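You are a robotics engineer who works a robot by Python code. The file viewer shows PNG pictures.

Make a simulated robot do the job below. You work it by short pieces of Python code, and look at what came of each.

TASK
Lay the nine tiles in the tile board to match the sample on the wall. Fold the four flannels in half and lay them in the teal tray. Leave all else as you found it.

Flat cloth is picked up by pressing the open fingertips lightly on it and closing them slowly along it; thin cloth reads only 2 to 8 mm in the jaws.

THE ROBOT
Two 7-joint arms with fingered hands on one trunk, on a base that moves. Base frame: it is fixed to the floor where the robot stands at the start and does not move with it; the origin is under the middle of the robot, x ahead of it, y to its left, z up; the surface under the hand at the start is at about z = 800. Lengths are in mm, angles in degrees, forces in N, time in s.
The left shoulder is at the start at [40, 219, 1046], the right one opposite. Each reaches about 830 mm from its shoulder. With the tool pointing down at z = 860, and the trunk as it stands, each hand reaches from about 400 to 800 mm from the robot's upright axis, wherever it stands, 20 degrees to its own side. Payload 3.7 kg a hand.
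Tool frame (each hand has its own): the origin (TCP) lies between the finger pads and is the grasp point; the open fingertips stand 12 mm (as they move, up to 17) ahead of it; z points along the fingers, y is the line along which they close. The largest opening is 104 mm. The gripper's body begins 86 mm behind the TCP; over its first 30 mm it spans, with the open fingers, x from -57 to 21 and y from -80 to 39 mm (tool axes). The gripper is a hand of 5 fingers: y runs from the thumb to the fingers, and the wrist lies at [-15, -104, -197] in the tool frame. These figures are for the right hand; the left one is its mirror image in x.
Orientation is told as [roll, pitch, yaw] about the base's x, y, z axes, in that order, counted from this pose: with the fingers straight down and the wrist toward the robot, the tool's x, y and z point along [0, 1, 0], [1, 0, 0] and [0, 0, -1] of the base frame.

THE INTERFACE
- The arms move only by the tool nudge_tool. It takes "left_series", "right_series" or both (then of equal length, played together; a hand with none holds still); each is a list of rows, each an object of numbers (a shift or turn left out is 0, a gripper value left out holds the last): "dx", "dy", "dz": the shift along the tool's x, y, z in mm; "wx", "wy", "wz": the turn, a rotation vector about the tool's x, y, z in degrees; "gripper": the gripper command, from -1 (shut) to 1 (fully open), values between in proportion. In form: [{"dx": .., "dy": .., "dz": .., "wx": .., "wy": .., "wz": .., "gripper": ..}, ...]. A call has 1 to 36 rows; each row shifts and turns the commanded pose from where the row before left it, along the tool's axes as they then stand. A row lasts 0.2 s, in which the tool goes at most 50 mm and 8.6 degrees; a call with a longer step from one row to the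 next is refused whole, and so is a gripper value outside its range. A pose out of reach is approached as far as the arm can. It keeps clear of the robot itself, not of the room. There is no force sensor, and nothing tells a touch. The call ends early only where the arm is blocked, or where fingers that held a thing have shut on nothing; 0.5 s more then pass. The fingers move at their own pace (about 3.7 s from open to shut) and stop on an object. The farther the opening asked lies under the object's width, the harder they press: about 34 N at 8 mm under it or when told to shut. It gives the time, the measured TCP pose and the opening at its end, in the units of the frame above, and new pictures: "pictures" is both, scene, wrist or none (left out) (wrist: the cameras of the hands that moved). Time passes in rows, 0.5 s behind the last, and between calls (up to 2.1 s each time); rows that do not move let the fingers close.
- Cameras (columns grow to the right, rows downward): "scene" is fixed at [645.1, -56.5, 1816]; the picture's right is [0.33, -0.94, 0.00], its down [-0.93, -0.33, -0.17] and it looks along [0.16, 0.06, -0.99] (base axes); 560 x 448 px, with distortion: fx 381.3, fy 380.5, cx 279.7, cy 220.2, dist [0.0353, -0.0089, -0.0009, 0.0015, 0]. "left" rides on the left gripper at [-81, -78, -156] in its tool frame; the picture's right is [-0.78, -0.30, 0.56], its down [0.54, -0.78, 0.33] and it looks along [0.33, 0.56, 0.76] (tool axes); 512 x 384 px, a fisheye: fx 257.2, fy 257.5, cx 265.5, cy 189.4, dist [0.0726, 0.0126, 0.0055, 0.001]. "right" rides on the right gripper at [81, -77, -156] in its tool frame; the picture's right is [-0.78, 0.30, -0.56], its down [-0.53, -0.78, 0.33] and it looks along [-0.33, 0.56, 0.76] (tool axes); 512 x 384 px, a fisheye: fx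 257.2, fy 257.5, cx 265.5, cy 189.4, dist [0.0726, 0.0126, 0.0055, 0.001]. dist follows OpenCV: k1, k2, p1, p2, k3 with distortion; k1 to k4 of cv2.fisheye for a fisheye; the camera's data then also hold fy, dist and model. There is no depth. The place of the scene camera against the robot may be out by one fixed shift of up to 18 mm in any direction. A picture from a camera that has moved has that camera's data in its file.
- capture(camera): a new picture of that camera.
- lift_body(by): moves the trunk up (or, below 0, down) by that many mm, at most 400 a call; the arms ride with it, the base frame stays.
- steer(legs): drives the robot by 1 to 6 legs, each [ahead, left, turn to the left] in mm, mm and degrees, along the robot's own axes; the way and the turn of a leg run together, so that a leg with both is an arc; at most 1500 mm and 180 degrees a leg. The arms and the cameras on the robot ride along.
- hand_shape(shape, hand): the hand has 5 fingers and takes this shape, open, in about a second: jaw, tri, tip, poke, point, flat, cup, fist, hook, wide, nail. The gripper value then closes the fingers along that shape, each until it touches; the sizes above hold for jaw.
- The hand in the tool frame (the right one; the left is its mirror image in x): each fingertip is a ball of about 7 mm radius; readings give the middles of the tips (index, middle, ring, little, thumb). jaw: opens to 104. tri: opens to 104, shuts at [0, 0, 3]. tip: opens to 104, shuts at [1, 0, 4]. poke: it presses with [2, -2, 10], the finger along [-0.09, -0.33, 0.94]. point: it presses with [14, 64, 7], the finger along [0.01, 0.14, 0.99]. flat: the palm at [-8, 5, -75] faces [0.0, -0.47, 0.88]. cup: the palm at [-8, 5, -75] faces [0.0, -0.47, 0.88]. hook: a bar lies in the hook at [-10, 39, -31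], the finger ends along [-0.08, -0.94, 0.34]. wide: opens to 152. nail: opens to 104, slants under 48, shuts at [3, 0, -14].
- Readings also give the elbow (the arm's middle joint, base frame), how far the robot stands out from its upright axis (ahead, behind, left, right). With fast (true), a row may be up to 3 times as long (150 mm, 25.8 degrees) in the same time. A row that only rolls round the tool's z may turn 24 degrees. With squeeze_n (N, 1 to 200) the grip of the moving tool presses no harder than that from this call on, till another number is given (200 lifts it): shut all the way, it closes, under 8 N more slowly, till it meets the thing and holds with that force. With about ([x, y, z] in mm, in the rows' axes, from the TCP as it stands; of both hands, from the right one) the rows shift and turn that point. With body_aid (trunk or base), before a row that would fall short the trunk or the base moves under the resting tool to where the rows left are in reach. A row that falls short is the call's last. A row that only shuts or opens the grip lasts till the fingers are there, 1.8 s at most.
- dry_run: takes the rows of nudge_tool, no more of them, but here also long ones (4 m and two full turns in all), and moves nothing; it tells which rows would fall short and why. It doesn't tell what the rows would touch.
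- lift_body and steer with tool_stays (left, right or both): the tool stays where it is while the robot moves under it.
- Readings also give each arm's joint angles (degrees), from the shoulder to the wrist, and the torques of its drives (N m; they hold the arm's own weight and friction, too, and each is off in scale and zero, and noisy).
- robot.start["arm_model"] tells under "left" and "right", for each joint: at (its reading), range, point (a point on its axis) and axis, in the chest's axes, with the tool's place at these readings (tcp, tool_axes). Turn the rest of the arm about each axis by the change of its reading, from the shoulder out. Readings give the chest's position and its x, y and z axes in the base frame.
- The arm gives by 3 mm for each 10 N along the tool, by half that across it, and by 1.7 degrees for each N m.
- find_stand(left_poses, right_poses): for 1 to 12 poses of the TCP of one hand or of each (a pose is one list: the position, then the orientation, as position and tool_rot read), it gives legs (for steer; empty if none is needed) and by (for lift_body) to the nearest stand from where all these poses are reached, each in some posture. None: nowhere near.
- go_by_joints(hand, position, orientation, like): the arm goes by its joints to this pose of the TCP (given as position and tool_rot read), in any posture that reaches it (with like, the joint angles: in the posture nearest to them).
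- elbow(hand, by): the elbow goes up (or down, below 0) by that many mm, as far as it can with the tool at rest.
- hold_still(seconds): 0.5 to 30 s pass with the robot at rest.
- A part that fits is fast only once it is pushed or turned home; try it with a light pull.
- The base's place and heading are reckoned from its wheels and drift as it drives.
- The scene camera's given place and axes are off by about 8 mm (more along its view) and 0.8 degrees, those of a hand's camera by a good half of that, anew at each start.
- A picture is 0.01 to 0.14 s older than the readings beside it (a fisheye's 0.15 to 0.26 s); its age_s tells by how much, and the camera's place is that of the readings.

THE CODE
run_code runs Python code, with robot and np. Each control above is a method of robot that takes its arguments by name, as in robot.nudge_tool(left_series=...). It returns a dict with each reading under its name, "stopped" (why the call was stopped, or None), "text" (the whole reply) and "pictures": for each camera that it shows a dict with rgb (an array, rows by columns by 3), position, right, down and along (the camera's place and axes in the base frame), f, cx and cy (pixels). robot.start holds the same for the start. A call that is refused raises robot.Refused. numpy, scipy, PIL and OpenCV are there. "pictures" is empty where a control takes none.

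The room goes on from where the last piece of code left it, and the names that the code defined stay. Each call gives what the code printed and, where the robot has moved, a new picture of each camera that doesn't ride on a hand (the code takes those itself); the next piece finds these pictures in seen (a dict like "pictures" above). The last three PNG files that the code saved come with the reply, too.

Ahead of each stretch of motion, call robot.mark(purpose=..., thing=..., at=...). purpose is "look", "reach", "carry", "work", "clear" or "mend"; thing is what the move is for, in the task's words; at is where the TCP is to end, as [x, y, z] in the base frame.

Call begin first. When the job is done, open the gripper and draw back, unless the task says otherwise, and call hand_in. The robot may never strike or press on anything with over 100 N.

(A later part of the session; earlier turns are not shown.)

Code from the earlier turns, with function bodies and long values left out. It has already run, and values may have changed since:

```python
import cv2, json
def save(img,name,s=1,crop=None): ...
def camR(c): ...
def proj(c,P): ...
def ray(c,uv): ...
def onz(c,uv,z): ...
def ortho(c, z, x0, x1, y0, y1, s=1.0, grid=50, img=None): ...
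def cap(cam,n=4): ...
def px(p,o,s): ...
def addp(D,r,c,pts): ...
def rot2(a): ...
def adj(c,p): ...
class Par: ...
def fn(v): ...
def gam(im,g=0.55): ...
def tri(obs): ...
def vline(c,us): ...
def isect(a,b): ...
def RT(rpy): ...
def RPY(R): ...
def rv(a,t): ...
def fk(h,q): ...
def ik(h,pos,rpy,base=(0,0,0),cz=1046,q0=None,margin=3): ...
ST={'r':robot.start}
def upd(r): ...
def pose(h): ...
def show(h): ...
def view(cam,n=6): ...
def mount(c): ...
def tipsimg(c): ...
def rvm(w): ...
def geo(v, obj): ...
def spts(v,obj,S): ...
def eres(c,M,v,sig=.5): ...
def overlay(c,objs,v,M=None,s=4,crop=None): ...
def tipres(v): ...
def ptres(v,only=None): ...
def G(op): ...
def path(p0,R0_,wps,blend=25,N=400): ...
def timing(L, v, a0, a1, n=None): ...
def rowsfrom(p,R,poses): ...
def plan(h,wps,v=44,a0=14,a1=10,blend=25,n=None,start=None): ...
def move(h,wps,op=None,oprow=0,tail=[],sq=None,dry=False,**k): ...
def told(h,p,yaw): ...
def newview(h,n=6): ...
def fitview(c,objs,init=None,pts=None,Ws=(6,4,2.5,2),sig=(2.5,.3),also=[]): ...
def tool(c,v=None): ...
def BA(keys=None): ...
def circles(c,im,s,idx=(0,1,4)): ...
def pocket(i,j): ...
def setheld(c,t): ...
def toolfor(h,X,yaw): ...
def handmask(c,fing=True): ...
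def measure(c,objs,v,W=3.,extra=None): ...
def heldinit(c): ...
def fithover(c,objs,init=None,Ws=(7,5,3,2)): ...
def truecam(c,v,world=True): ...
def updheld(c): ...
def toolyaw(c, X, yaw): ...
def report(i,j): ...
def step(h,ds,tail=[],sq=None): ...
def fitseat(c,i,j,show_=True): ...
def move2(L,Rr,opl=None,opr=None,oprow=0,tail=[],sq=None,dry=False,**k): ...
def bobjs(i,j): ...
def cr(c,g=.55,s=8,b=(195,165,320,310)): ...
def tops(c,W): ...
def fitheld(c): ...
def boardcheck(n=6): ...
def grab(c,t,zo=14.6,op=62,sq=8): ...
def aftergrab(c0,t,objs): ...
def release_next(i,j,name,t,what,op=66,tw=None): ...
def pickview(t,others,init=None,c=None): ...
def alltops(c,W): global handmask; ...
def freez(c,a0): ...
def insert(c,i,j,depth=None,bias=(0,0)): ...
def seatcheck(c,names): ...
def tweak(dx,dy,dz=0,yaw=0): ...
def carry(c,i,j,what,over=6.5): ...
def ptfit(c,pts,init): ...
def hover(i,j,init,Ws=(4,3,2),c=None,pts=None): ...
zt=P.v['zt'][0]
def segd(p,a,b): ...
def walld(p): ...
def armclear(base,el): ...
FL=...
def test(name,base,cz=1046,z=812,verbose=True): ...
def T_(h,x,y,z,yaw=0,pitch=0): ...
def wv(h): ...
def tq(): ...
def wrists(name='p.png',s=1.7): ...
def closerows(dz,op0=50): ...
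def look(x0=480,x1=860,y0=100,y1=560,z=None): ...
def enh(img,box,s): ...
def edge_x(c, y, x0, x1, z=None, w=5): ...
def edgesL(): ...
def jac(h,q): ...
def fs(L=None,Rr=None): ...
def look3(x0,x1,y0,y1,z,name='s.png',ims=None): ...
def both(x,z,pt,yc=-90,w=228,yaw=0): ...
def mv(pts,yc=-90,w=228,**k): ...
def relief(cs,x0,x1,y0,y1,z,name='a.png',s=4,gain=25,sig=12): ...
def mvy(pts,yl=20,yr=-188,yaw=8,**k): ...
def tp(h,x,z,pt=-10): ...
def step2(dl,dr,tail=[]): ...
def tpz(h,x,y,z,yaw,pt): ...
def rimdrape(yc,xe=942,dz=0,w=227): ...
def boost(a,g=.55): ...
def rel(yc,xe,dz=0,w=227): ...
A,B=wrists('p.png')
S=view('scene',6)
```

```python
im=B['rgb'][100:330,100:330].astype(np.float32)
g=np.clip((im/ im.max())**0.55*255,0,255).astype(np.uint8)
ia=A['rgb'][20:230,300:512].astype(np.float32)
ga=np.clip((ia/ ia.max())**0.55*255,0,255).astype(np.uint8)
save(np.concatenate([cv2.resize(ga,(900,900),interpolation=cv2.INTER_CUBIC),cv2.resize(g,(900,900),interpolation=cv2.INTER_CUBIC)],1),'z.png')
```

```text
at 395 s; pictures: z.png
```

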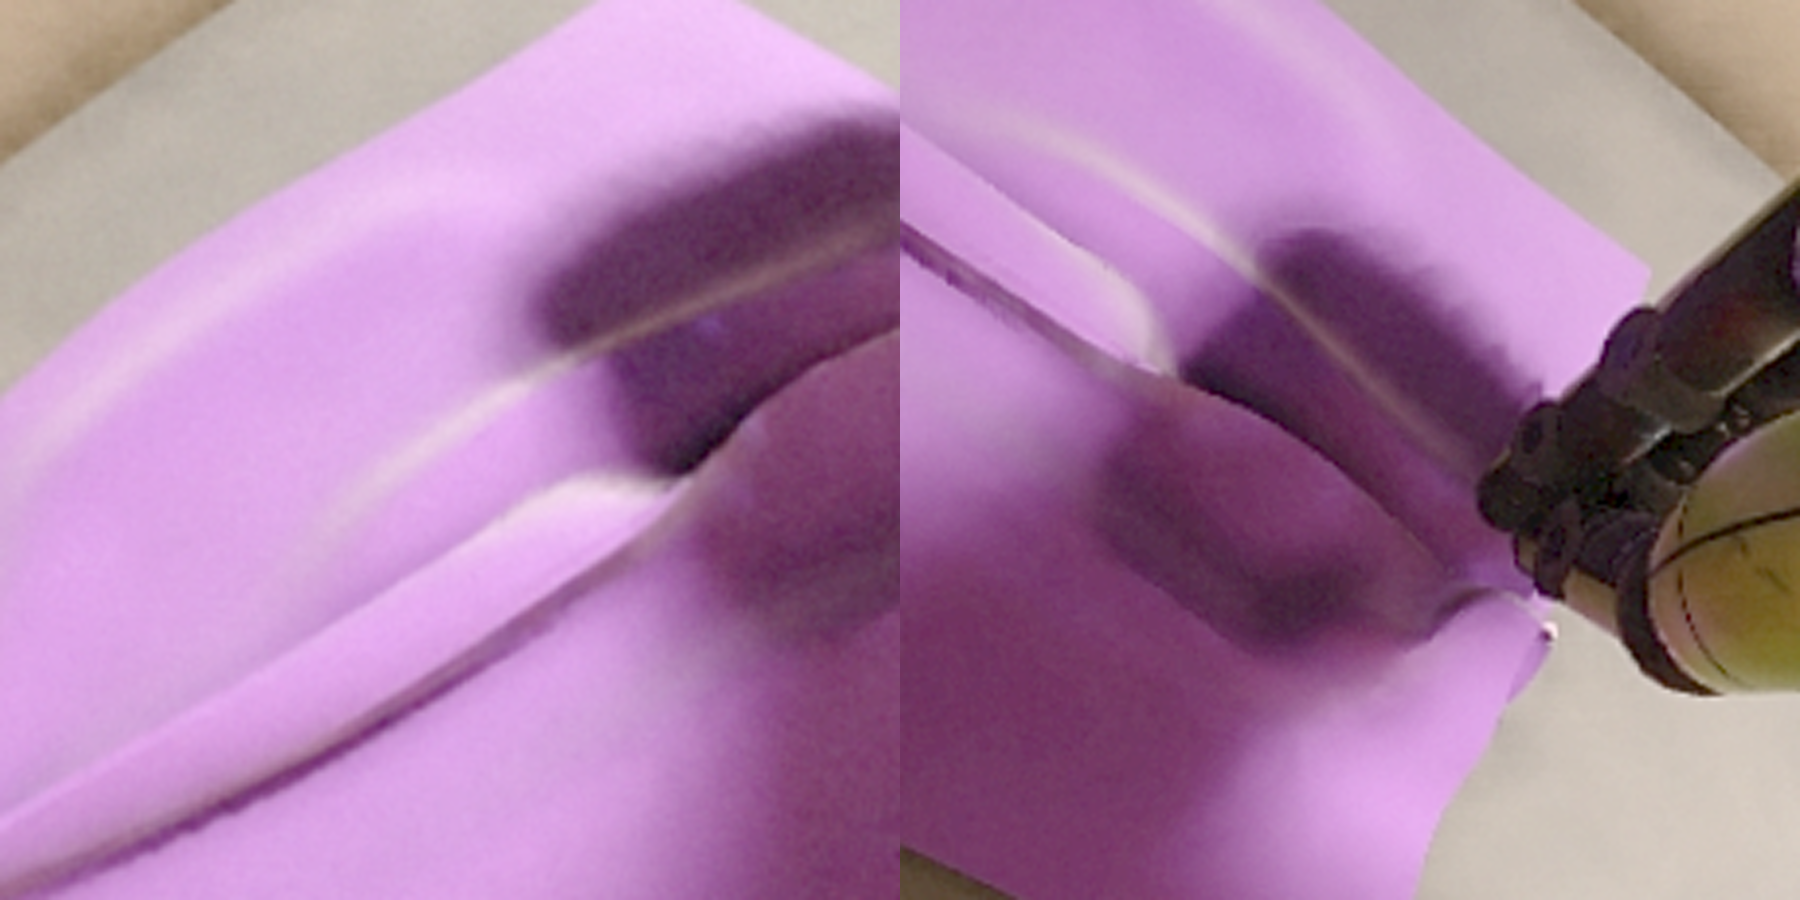

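```python
robot.mark(purpose='mend',thing='purple flannel',at=[967,738,875])
r=move2([tpz('left',967,738,875,-3,0)],[tpz('right',956,519,846,3,0)],opr=52,v=12,a0=5,a1=4,tail=[{},{},{},{}]); tq()
show('left');show('right')
A,B=wrists('p.png'); S=view('scene',6)
look3(820,1120,440,800,zt+4,ims=(A,B,S))
print(FL)
```

```text
L [971.3, 738.7, 874.5] 0.0 [16.49, 0.79, 4.95, 0.29, 0.06, 0.73, 0.0] | R [953.8, 517.6, 846.2] 52.0 [17.96, 0.9, 3.21, -0.14, -0.61, -0.03, 0.07]
left t 397.1 [971.3, 738.7, 874.5] [-0.1, 0.0, -2.8] open 0.0 
  tips [[-6.4, 4.7, 5.3], [12.3, 0.2, 2.4], [28.5, 0.1, 0.2], [43.6, 2.6, -12.0], [0.5, -7.6, 4.0]] 
  q [88.4, 37.6, -79.6, 53.7, 83.7, -59.7, -0.6] tq [16.49, 0.79, 4.95, 0.29, 0.06, 0.73, 0.0] elb [573.8, 749.0, 1042.0]
right t 397.1 [953.8, 517.6, 846.2] [-0.1, 0.2, 3.0] open 52.0 
  tips [[6.0, 33.1, 4.2], [-10.0, 32.8, 4.4], [-27.7, 32.1, 0.6], [-41.8, 36.2, -11.3], [-0.2, -34.1, 3.0]] 
  q [91.6, -7.4, -92.8, 53.4, -122.6, 77.5, -104.5] tq [17.96, 0.9, 3.21, -0.14, -0.61, -0.03, 0.07] elb [749.1, 219.0, 1053.1]
{'white': ((651, 212), (651, 438), 0), 'orange': ((945, 203), (958, 432), -3.3), 'red': ((650, 519), (663, 745), -3.3), 'purple': ((958, 513), (959, 741), -0.3)}
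at 397 s; pictures: scene, p.png, s.png
```

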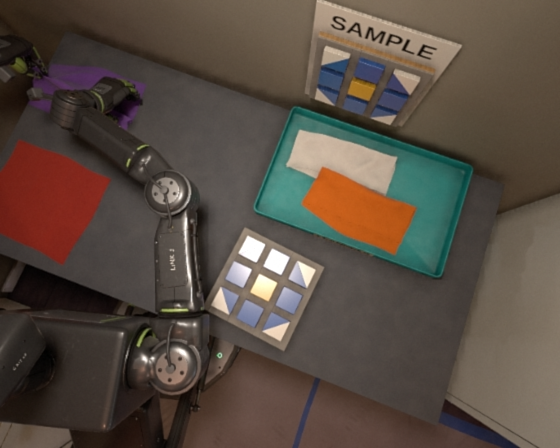

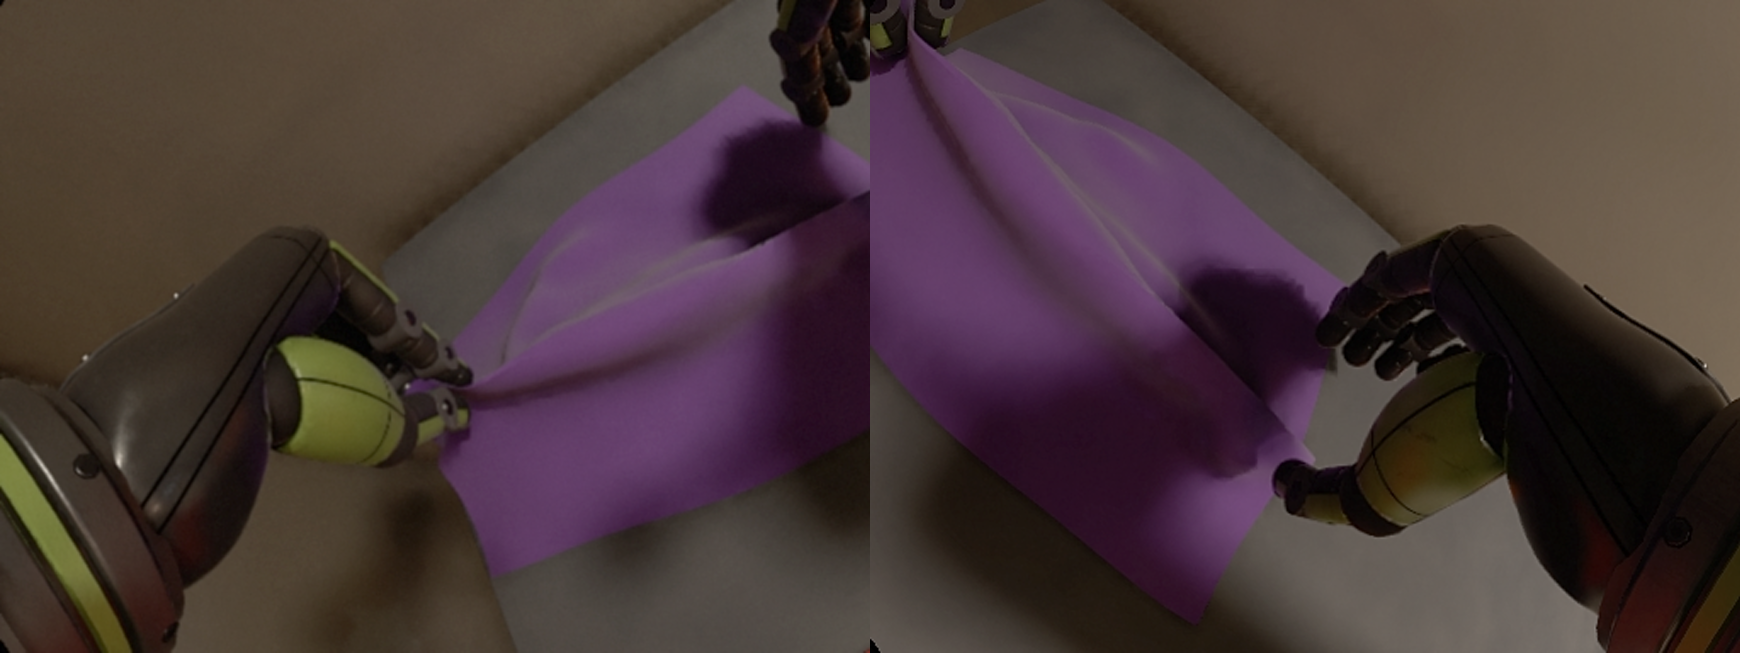

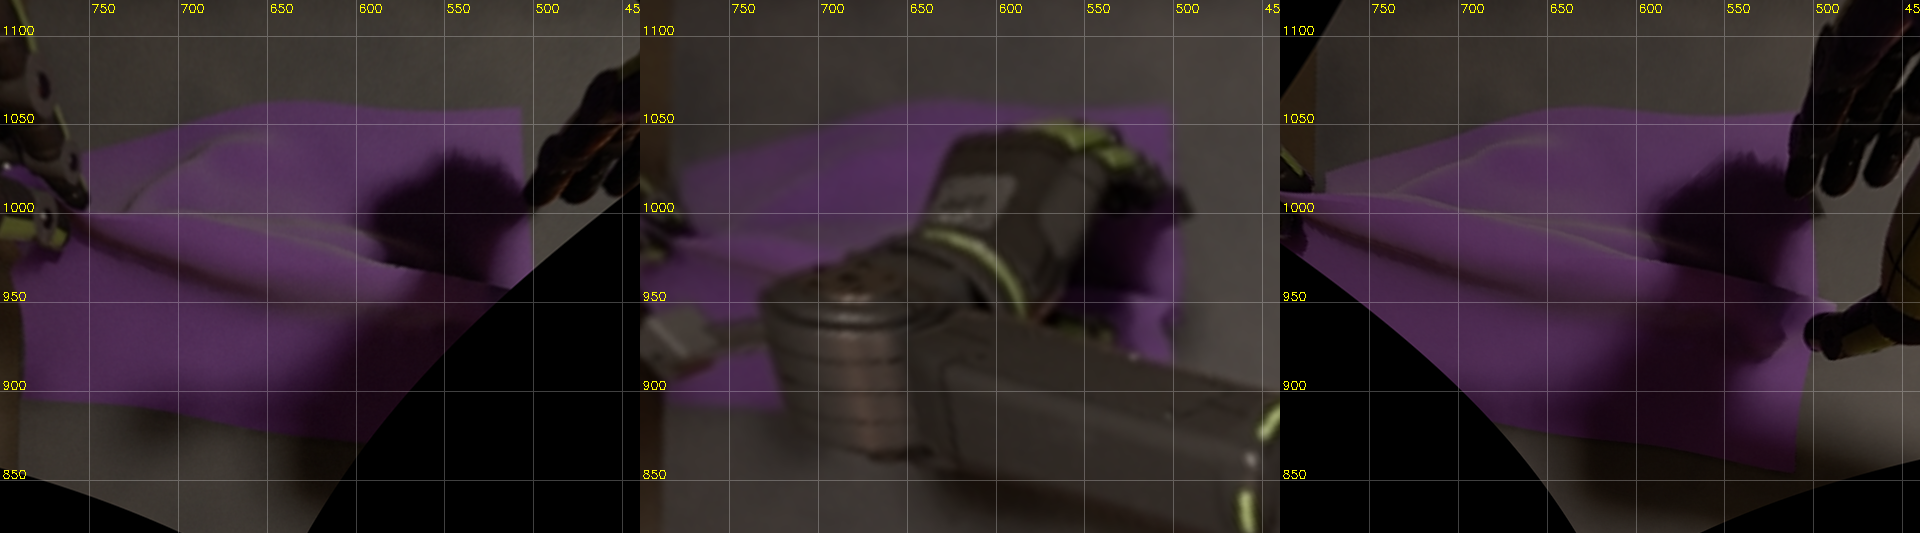

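```python
robot.mark(purpose='reach',thing='purple flannel',at=[947,528,808])
r=move('right',[tpz('right',947,528,828,-2,-0.7),tpz('right',947,528,807,-2,-0.7)],v=12,a0=5,a1=4,blend=8); tq(); show('right')
A,B=wrists('a.png')
r=upd(robot.nudge_tool(right_series=[{'gripper':G(28)}])); tq(); show('right')
A,B=wrists('p.png')
```

```text
L [970.9, 738.8, 874.7] 0.0 [16.77, -0.47, 4.61, 0.44, 0.12, 0.69, -0.11] | R [946.3, 527.1, 808.7] 52.0 [16.05, 0.11, 2.55, -0.2, -0.39, 0.05, 0.01]
right t 398.8 [946.3, 527.1, 808.7] [0.1, -0.9, -2.1] open 52.0 
  tips [[6.0, 33.1, 4.2], [-10.0, 32.8, 4.4], [-27.7, 32.1, 0.6], [-41.8, 36.2, -11.3], [-0.2, -34.1, 3.0]] 
  q [88.1, -11.1, -95.9, 50.2, -125.7, 77.3, -97.1] tq [16.05, 0.11, 2.55, -0.2, -0.39, 0.05, 0.01] elb [738.9, 237.0, 1033.0]
L [971.6, 738.5, 875.3] 0.0 [17.14, 0.52, 4.94, 0.61, 0.1, 0.64, -0.01] | R [946.7, 527.0, 807.4] 17.7 [18.08, 0.89, 2.73, 0.25, -0.64, 0.11, 0.12]
right t 400.5 [946.7, 527.0, 807.4] [0.1, -0.9, -2.1] open 17.7 
  tips [[7.2, 12.5, 3.0], [-11.5, 12.3, 2.0], [-27.0, 14.5, 0.3], [-43.0, 15.8, -11.7], [1.5, 1.0, -4.9]] 
  q [88.0, -11.1, -96.0, 50.2, -125.8, 77.3, -97.0] tq [18.08, 0.89, 2.73, 0.25, -0.64, 0.11, 0.12] elb [738.9, 237.0, 1033.0]
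at 401 s; pictures: scene, a.png, p.png
```

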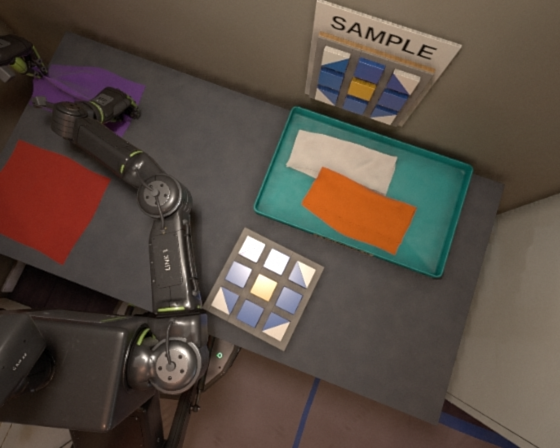

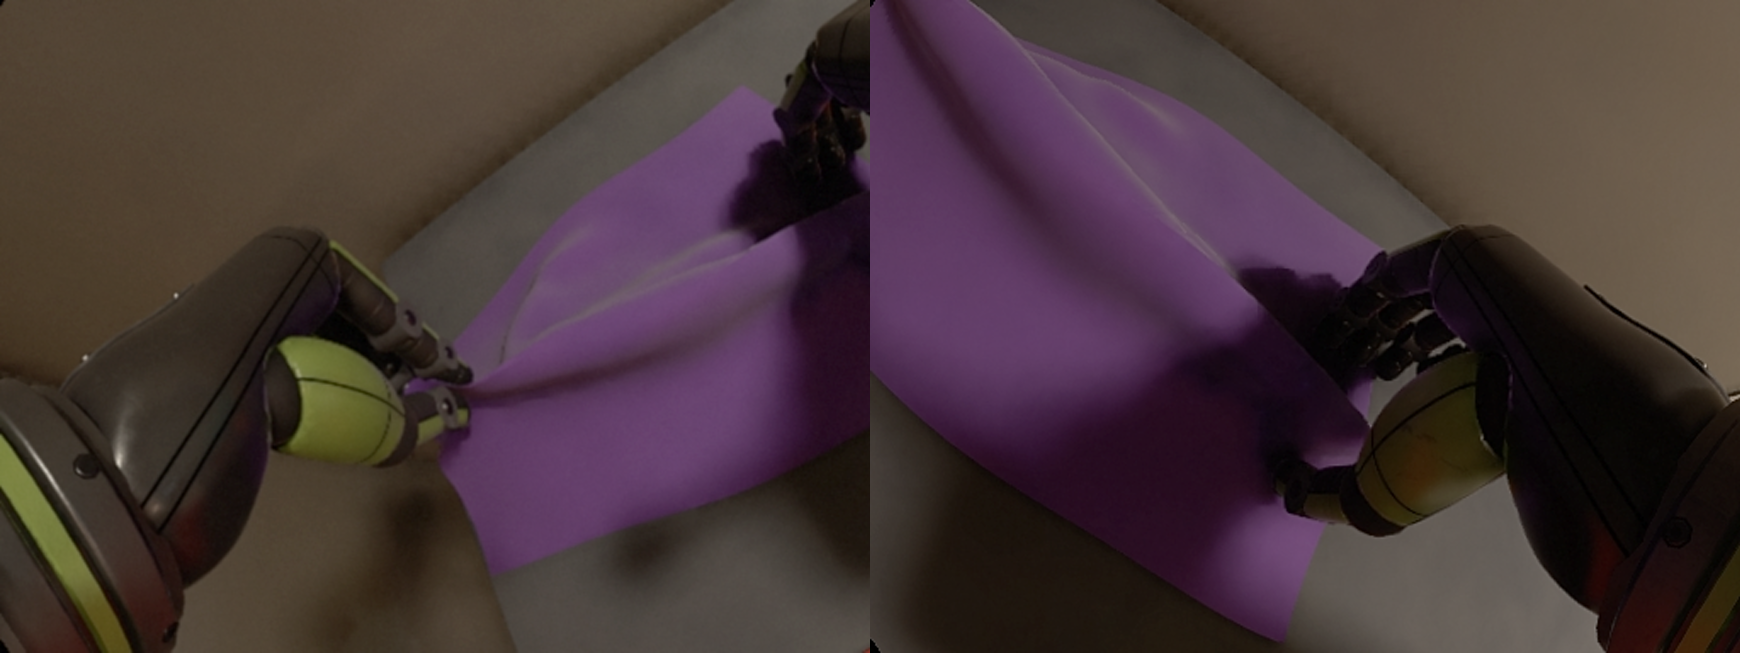

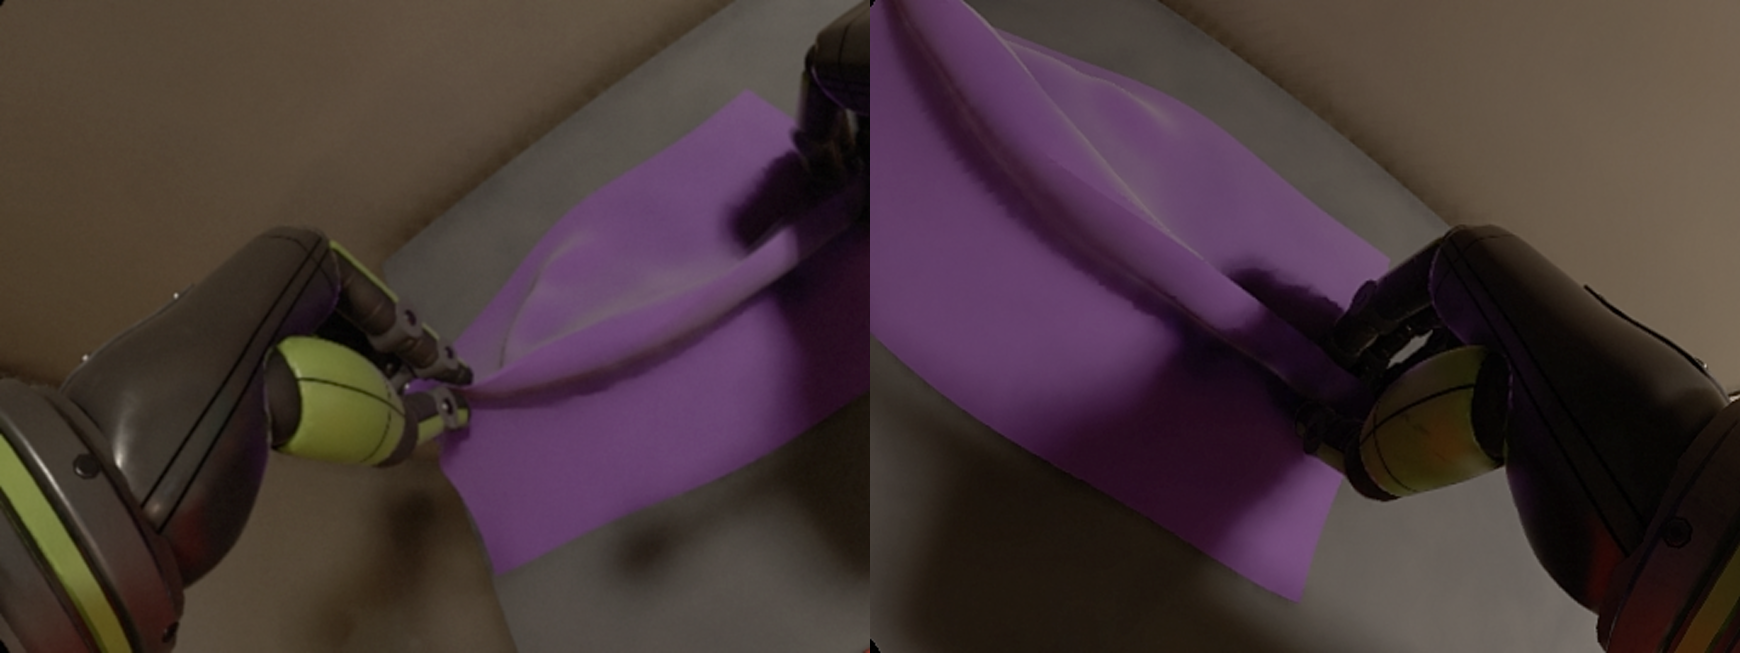

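```python
A,B=wrists('p.png')
im=B['rgb'][140:330,190:380]
z1=cv2.resize(boost(im,.5),(760,760),interpolation=cv2.INTER_CUBIC)
r=upd(robot.nudge_tool(right_series=[{'gripper':-1},{}])); tq(); show('right')
B=wv('right'); z2=cv2.resize(boost(B['rgb'][140:330,190:380],.5),(760,760),interpolation=cv2.INTER_CUBIC)
save(np.concatenate([z1,z2],1),'z.png')
```

```text
L [971.5, 738.6, 875.4] 0.0 [16.57, -0.01, 4.76, -0.53, 0.09, 0.72, -0.05] | R [946.4, 527.3, 808.2] 3.5 [17.23, 0.85, 2.49, -0.1, -0.53, 0.11, 0.11]
right t 402.3 [946.4, 527.3, 808.2] [0.1, -0.9, -2.0] open 3.5 
  tips [[6.9, 9.4, 3.4], [-10.2, 8.3, 1.4], [-27.9, 3.9, 1.6], [-42.1, 6.0, -12.0], [0.7, -0.3, -1.5]] 
  q [88.1, -11.2, -95.9, 50.1, -125.8, 77.3, -97.1] tq [17.23, 0.85, 2.49, -0.1, -0.53, 0.11, 0.11] elb [738.9, 238.2, 1033.0]
at 403 s; pictures: scene, p.png, z.png
```

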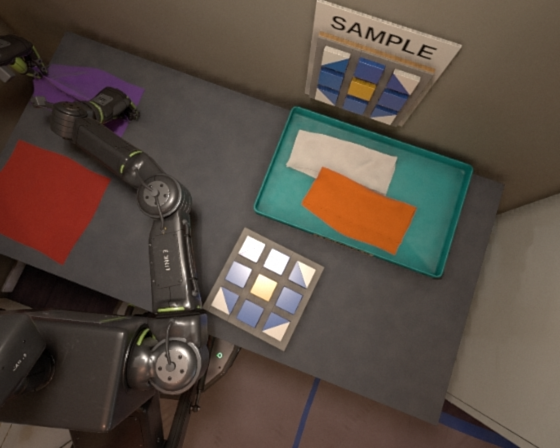

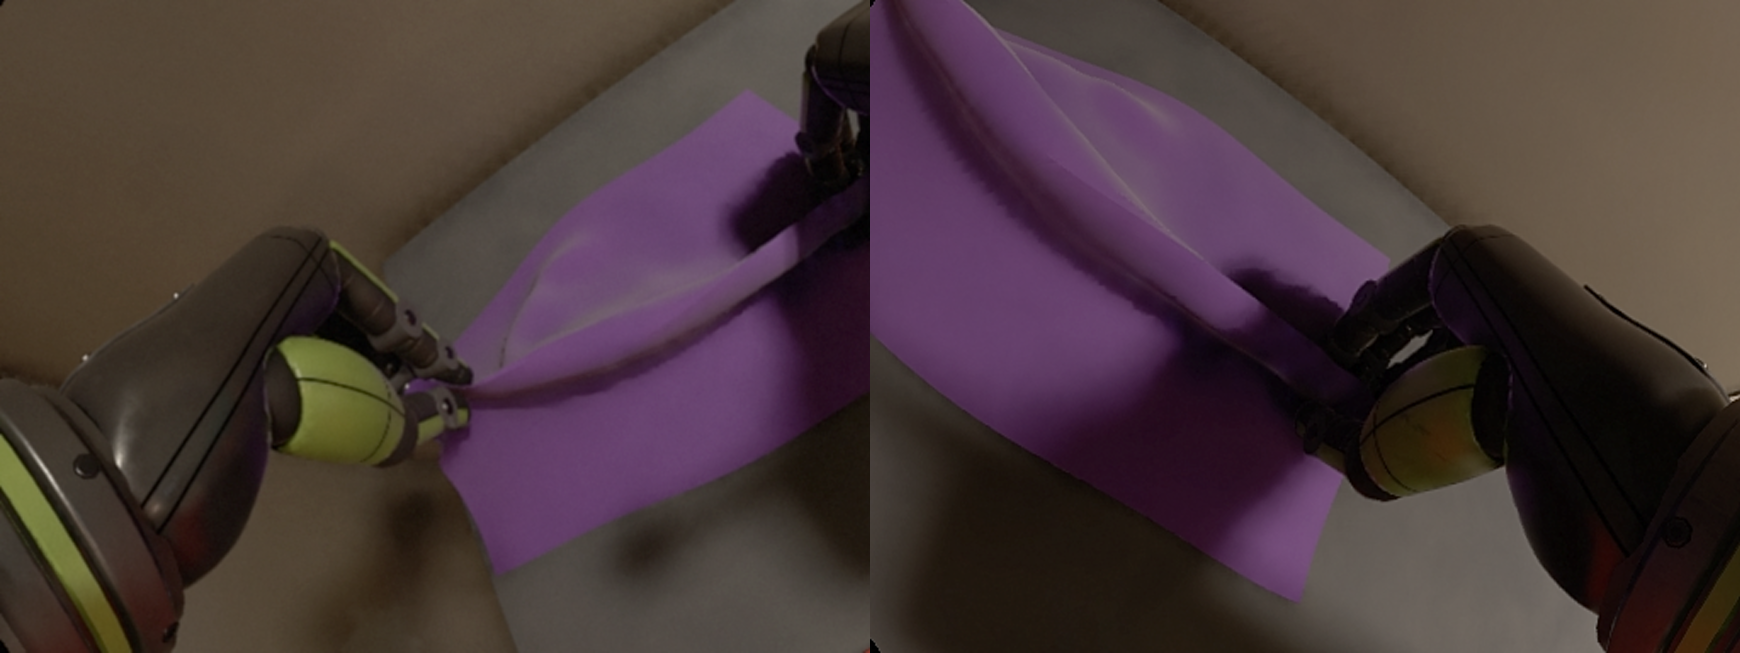

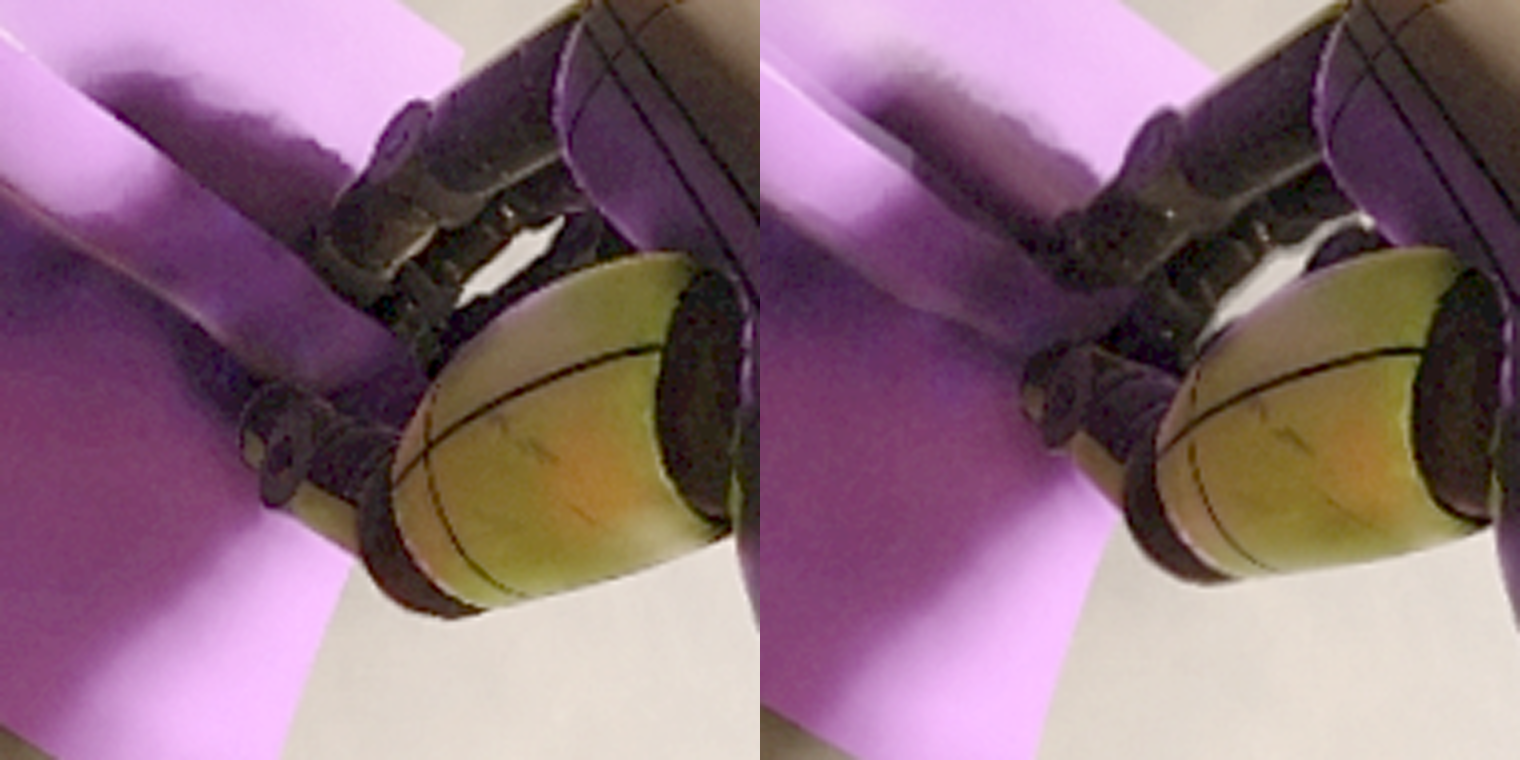

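```python
robot.mark(purpose='carry',thing='purple flannel',at=[950,516,880])
r=move2([tpz('left',960,737,885,-1,-1)],[tpz('right',950,516,880,-1,-1)],v=14,a0=5,a1=5); tq()
show('right')
A,B=wrists('p.png'); S=view('scene',6)
look3(820,1120,440,800,zt+4,ims=(A,B,S))
```

```text
L [963.6, 737.1, 884.8] 0.0 [16.46, 0.78, 5.13, -0.3, 0.03, 0.63, -0.05] | R [949.1, 514.3, 879.6] 0.0 [17.88, 2.03, 3.13, -0.16, -0.74, 0.15, 0.11]
right t 405.1 [949.1, 514.3, 879.6] [-0.1, -0.8, -1.0] open 0.0 
  tips [[7.1, 8.7, 5.3], [-11.6, 7.0, 4.3], [-27.7, 2.1, 1.5], [-42.5, 3.0, -11.4], [1.1, 0.3, 0.4]] 
  q [94.9, -7.7, -91.2, 54.5, -122.0, 82.8, -101.5] tq [17.88, 2.03, 3.13, -0.16, -0.74, 0.15, 0.11] elb [746.8, 220.0, 1068.9]
at 408 s; pictures: scene, p.png, s.png
```

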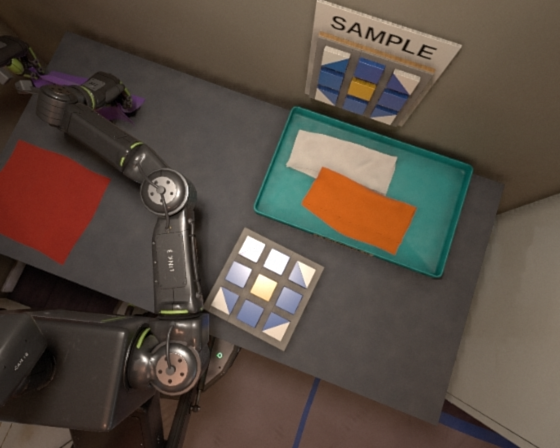

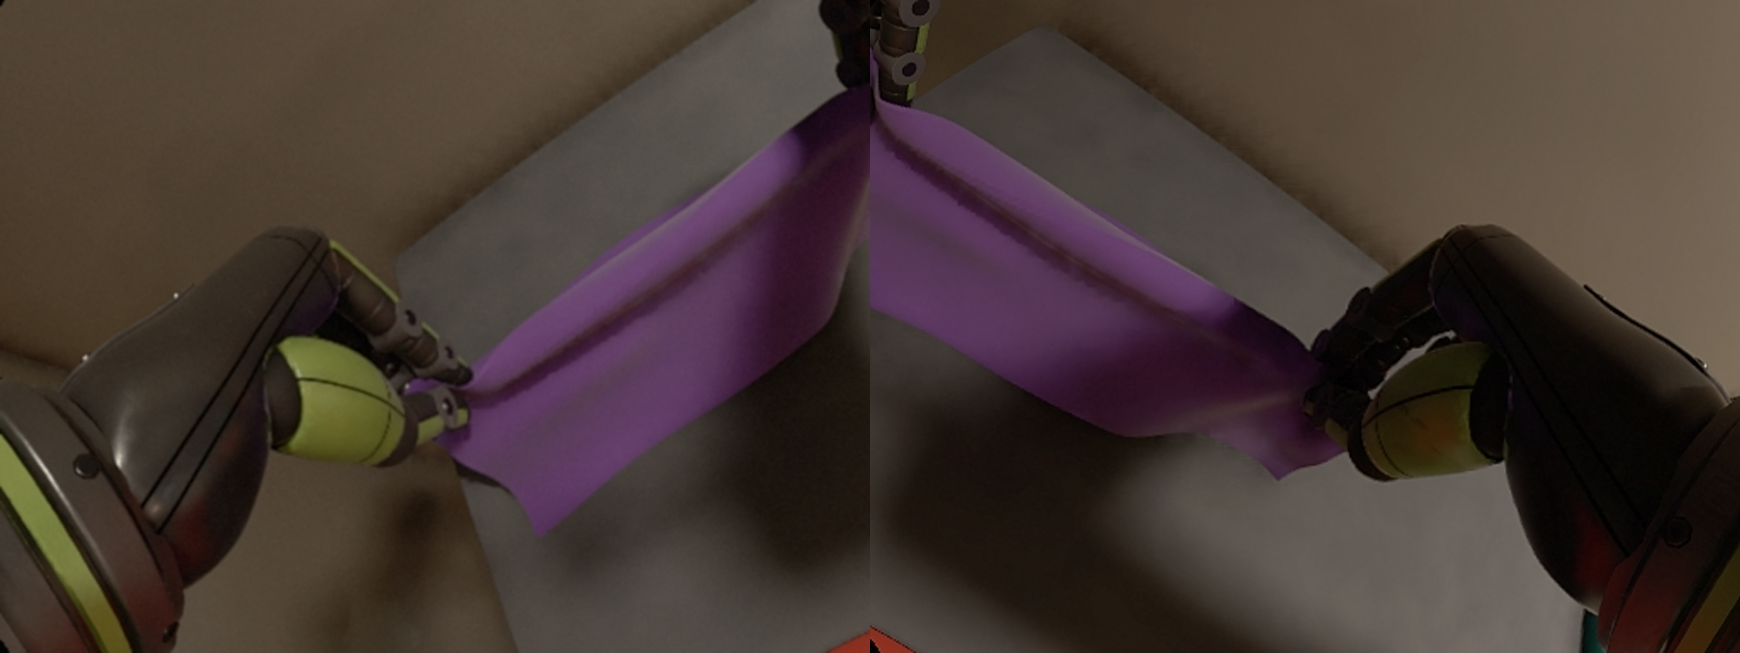

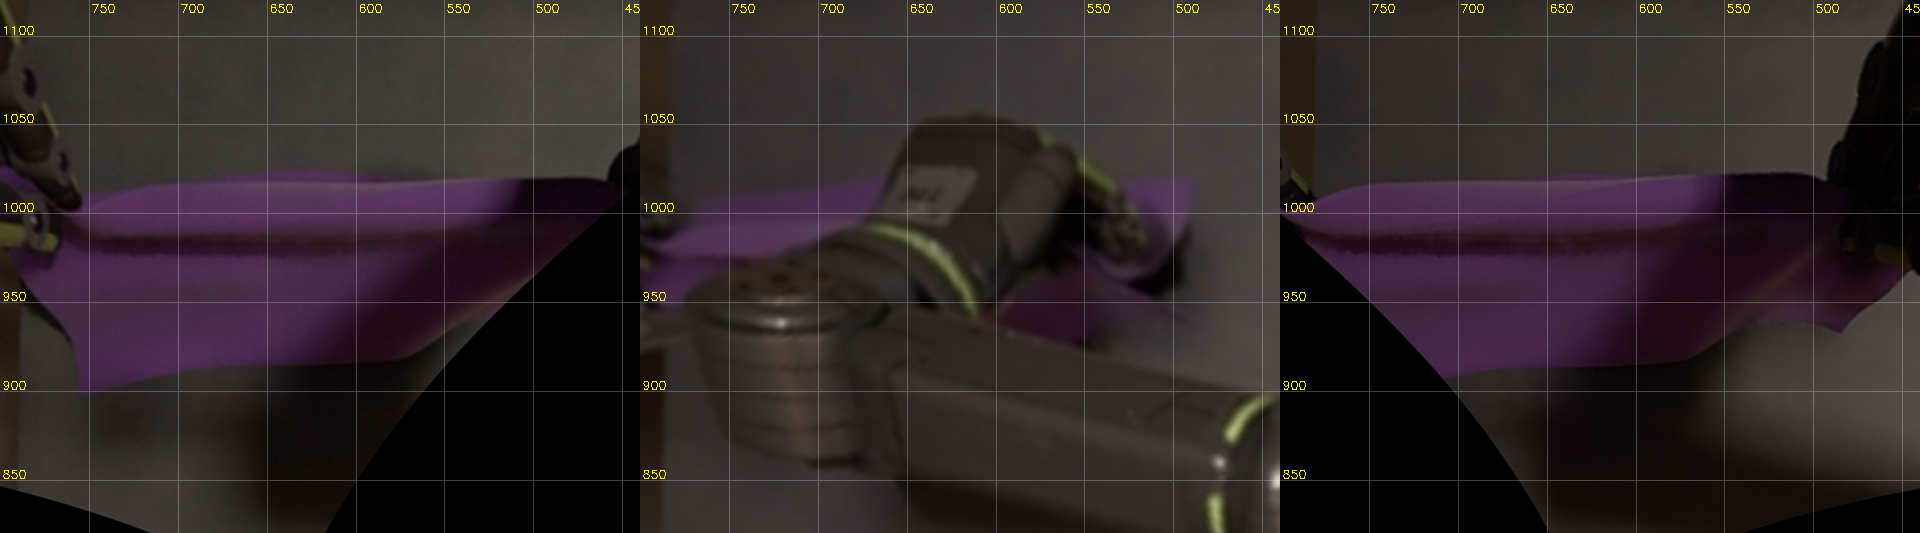

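```python
print(ST['r'].get('base'), [k for k in ST['r'].keys()])
W=[both(945,950,-2,yc=615,w=222,yaw=0),both(890,985,-4,yc=480,w=222,yaw=6),both(829,985,-5,yc=312,w=222,yaw=13.5)]
move2([a for a,b in W],[b for a,b in W],v=36,a0=9,a1=8,blend=60,dry=True)
```

```text
None ['stopped', 'text', 'time_s', 'left_position', 'left_tool_rot', 'left_opening', 'left_shape', 'left_fingertips', 'left_joint angles', 'left_joint torques', 'left_elbow', 'right_position', 'right_tool_rot', 'right_opening', 'right_shape', 'right_fingertips', 'right_joint angles', 'right_joint torques', 'right_elbow', "left joints allow a turn about the tool's z of", "right joints allow a turn about the tool's z of", 'trunk travel left (down, up)', 'robot x, y, heading', 'stands out', 'chest position', 'chest axes', 'pictures']
15 every row is in reach
left fingertips at the last pose, as now bent (base frame): [[815.0, 414.0, 980.0], [806.0, 431.0, 982.0], [802.0, 447.0, 985.0], [799.0, 462.0, 997.0], [801.0, 418.0, 980.0]]
right fingertips at the last pose, as now bent (base frame): [[861.0, 211.0, 979.0], [863.0, 193.0, 979.0], [862.0, 175.0, 982.0], [865.0, 161.0, 995.0], [853.0, 203.0, 983.0]]
at 409 s; pictures: scene
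```

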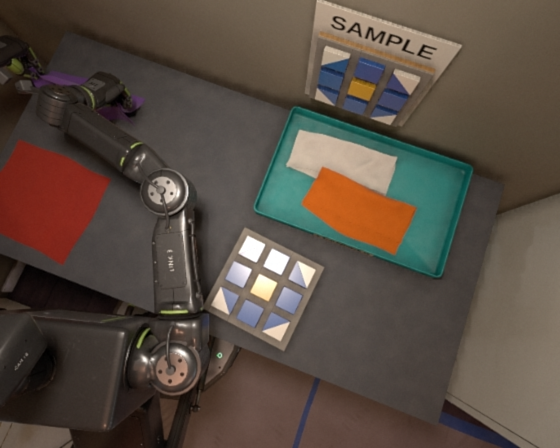

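```python
robot.mark(purpose='carry',thing='purple flannel',at=[829,312,985])
r=move2([a for a,b in W],[b for a,b in W],v=36,a0=9,a1=8,blend=60); tq()
print(r['stopped'], r['robot x, y, heading'])
A,B=wrists('p.png'); S=view('scene',6)
save(cv2.resize(gam(S['rgb'][60:260,40:300],.8),None,fx=4,fy=4,interpolation=cv2.INTER_CUBIC),'sc.png')
```

```text
L [808.1, 420.1, 985.3] 0.0 [12.47, 0.86, 5.1, -2.07, -0.68, -0.27, -0.11] | R [853.4, 201.9, 982.5] 0.0 [11.47, -0.94, 4.11, -1.79, -0.79, 0.03, 0.08]
None [370.3, 294.5, 13.5]
at 415 s; pictures: scene, p.png, sc.png
```

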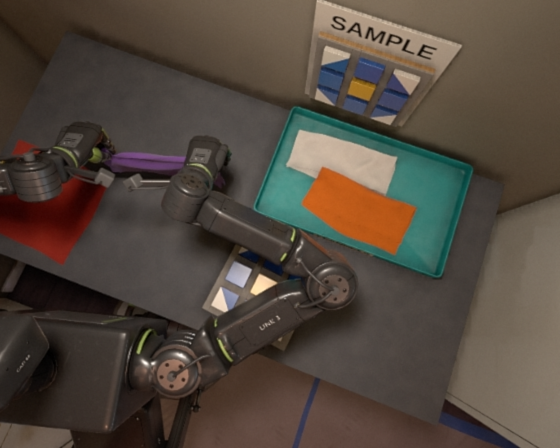

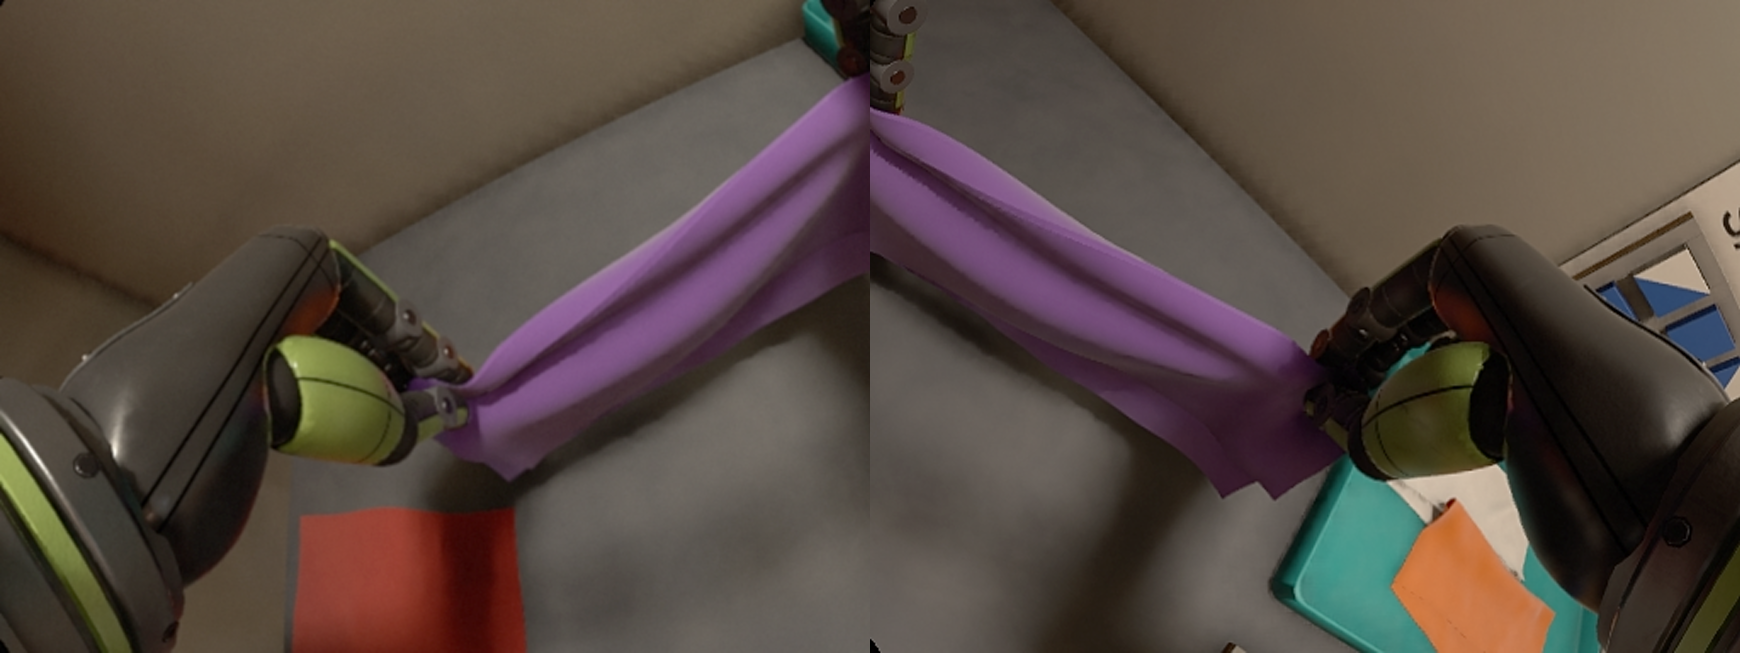

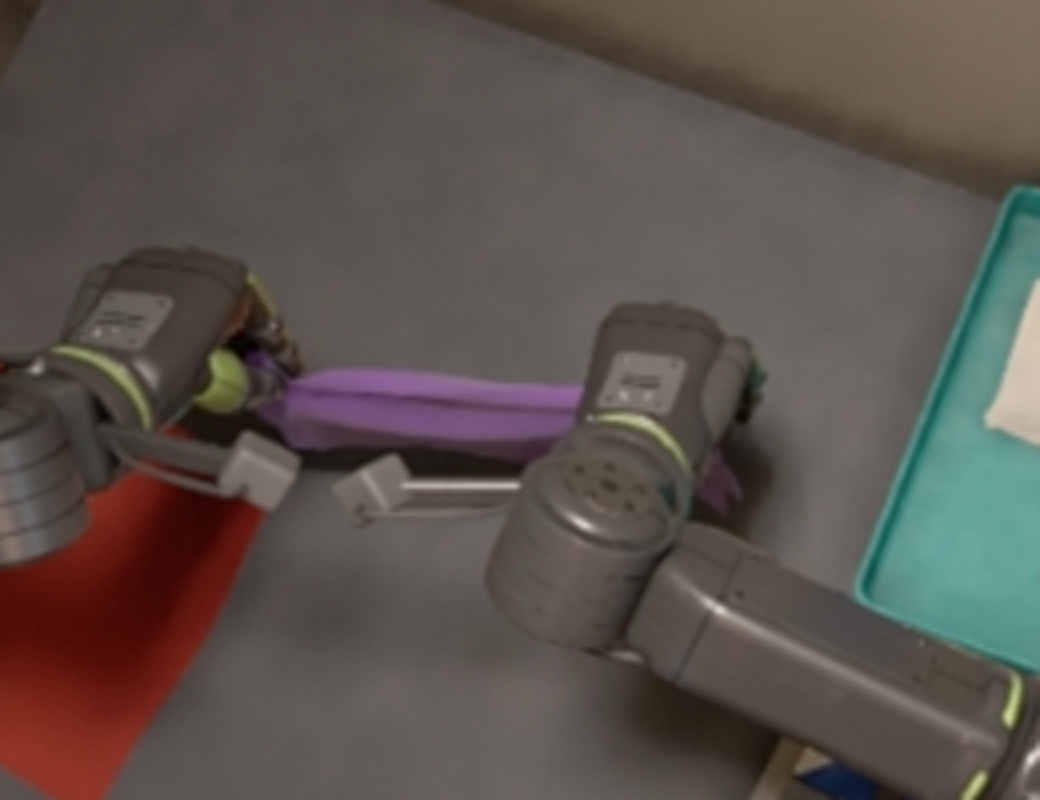

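```python
def legto(x,y,th):
    b=ST['r']['robot x, y, heading']; d=np.array([x-b[0],y-b[1]]); m=np.radians((b[2]+th)/2)
    return [round(float(d[0]*np.cos(m)+d[1]*np.sin(m)),1),round(float(-d[0]*np.sin(m)+d[1]*np.cos(m)),1),round(float(th-b[2]),1)]
leg=legto(325,-37,0); print(leg, ST['r']['right_elbow'])
robot.mark(purpose='carry',thing='purple flannel',at=[775,-127,985])
r=upd(robot.steer(legs=[leg])); tq(); print(r['stopped'], r['robot x, y, heading'], r['right_elbow'])
A,B=wrists('p.png')
W=[both(*p,yc=-127,w=224) for p in [(764,925,-3),(815,921,-3),(858,904,-2),(888,876,-2),(908,852,-2),(942,830,-3)]]
move2([a for a,b in W],[b for a,b in W],v=18,a0=7,a1=5,blend=15,dry=True)
```

```text
[-83.9, -323.9, -13.5] [695.2, -119.0, 1091.2]
L [776.7, -18.8, 985.1] 0.0 [13.0, 0.72, 5.07, -2.51, -0.77, -0.2, -0.08] | R [770.8, -241.2, 983.0] 0.0 [11.46, -1.01, 4.15, -1.87, -0.8, -0.07, 0.04]
None [321.0, -41.9, 0.3] [543.9, -517.1, 1090.9]
17 every row is in reach
left fingertips at the last pose, as now bent (base frame): [[953.0, -22.0, 827.0], [947.0, -3.0, 829.0], [946.0, 13.0, 832.0], [948.0, 28.0, 844.0], [940.0, -15.0, 828.0]]
right fingertips at the last pose, as now bent (base frame): [[950.0, -233.0, 825.0], [948.0, -251.0, 826.0], [943.0, -268.0, 828.0], [944.0, -283.0, 841.0], [941.0, -239.0, 829.0]]
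at 418 s; pictures: scene, p.png
```

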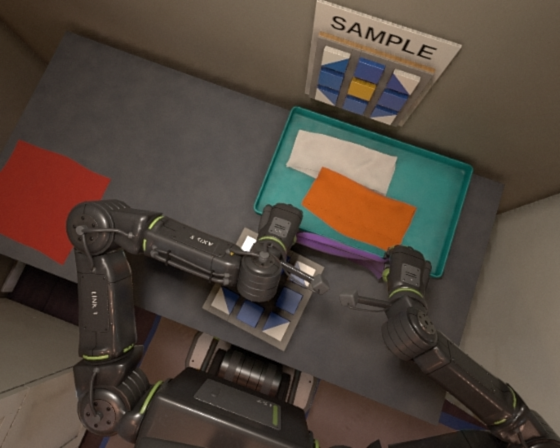

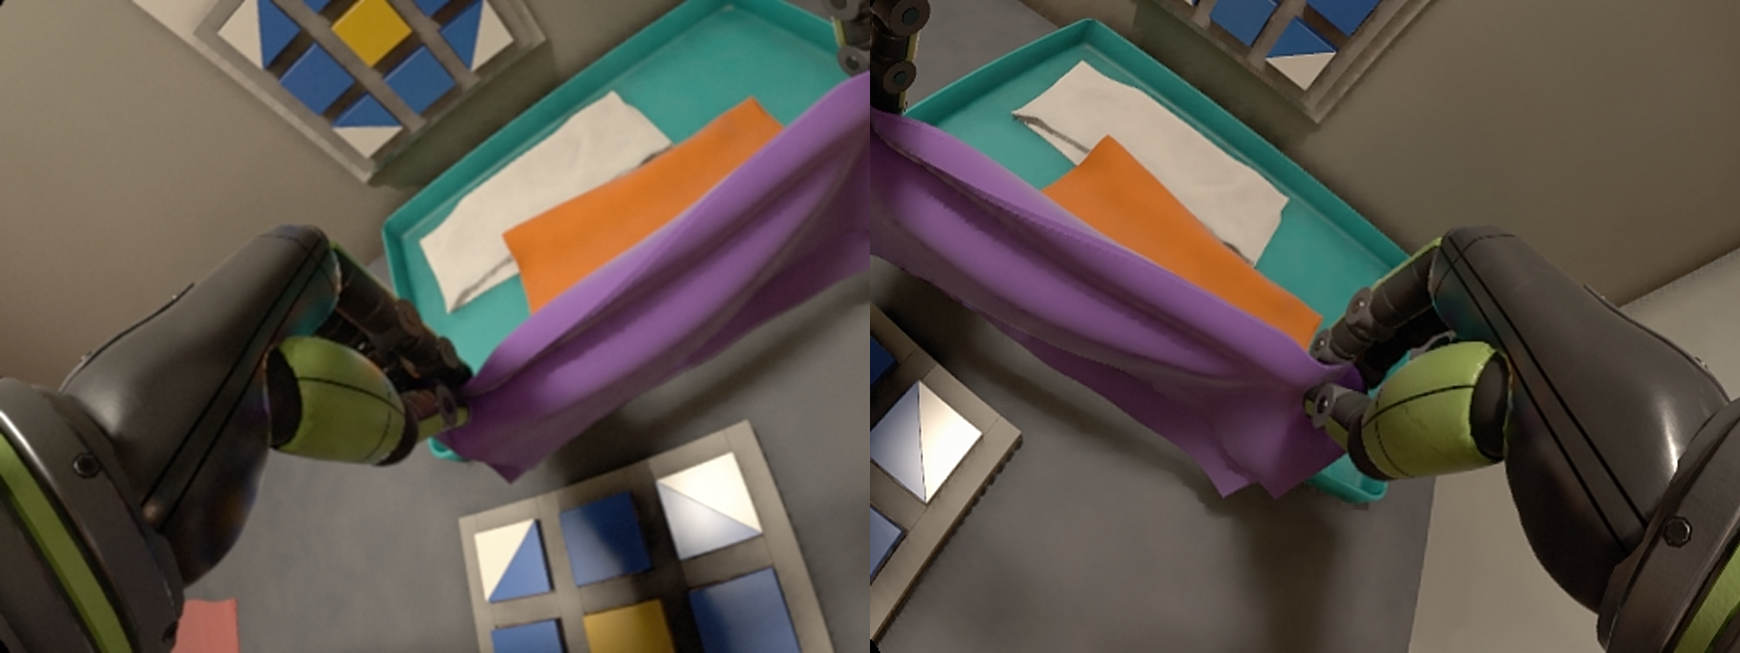

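```python
robot.mark(purpose='work',thing='purple flannel',at=[944,-127,830])
r=mv([(777,921,-3),(815,917,-3),(858,901,-2),(888,874,-2),(908,852,-2),(944,830,-3)],yc=-127,w=225,v=18,a0=7,a1=5,blend=15); tq(); print(r['stopped'])
A,B=wrists('p.png'); S=view('scene',6)
look3(790,1110,-380,100,808,ims=(A,B,S))
```

```text
L [948.3, -13.9, 831.2] 0.0 [16.13, 0.98, 4.49, -1.03, -0.82, -0.22, -0.13] | R [943.3, -240.2, 829.1] 0.0 [16.22, 2.86, 5.0, 0.05, -0.92, 0.02, 0.05]
None
at 424 s; pictures: scene, p.png, s.png
```

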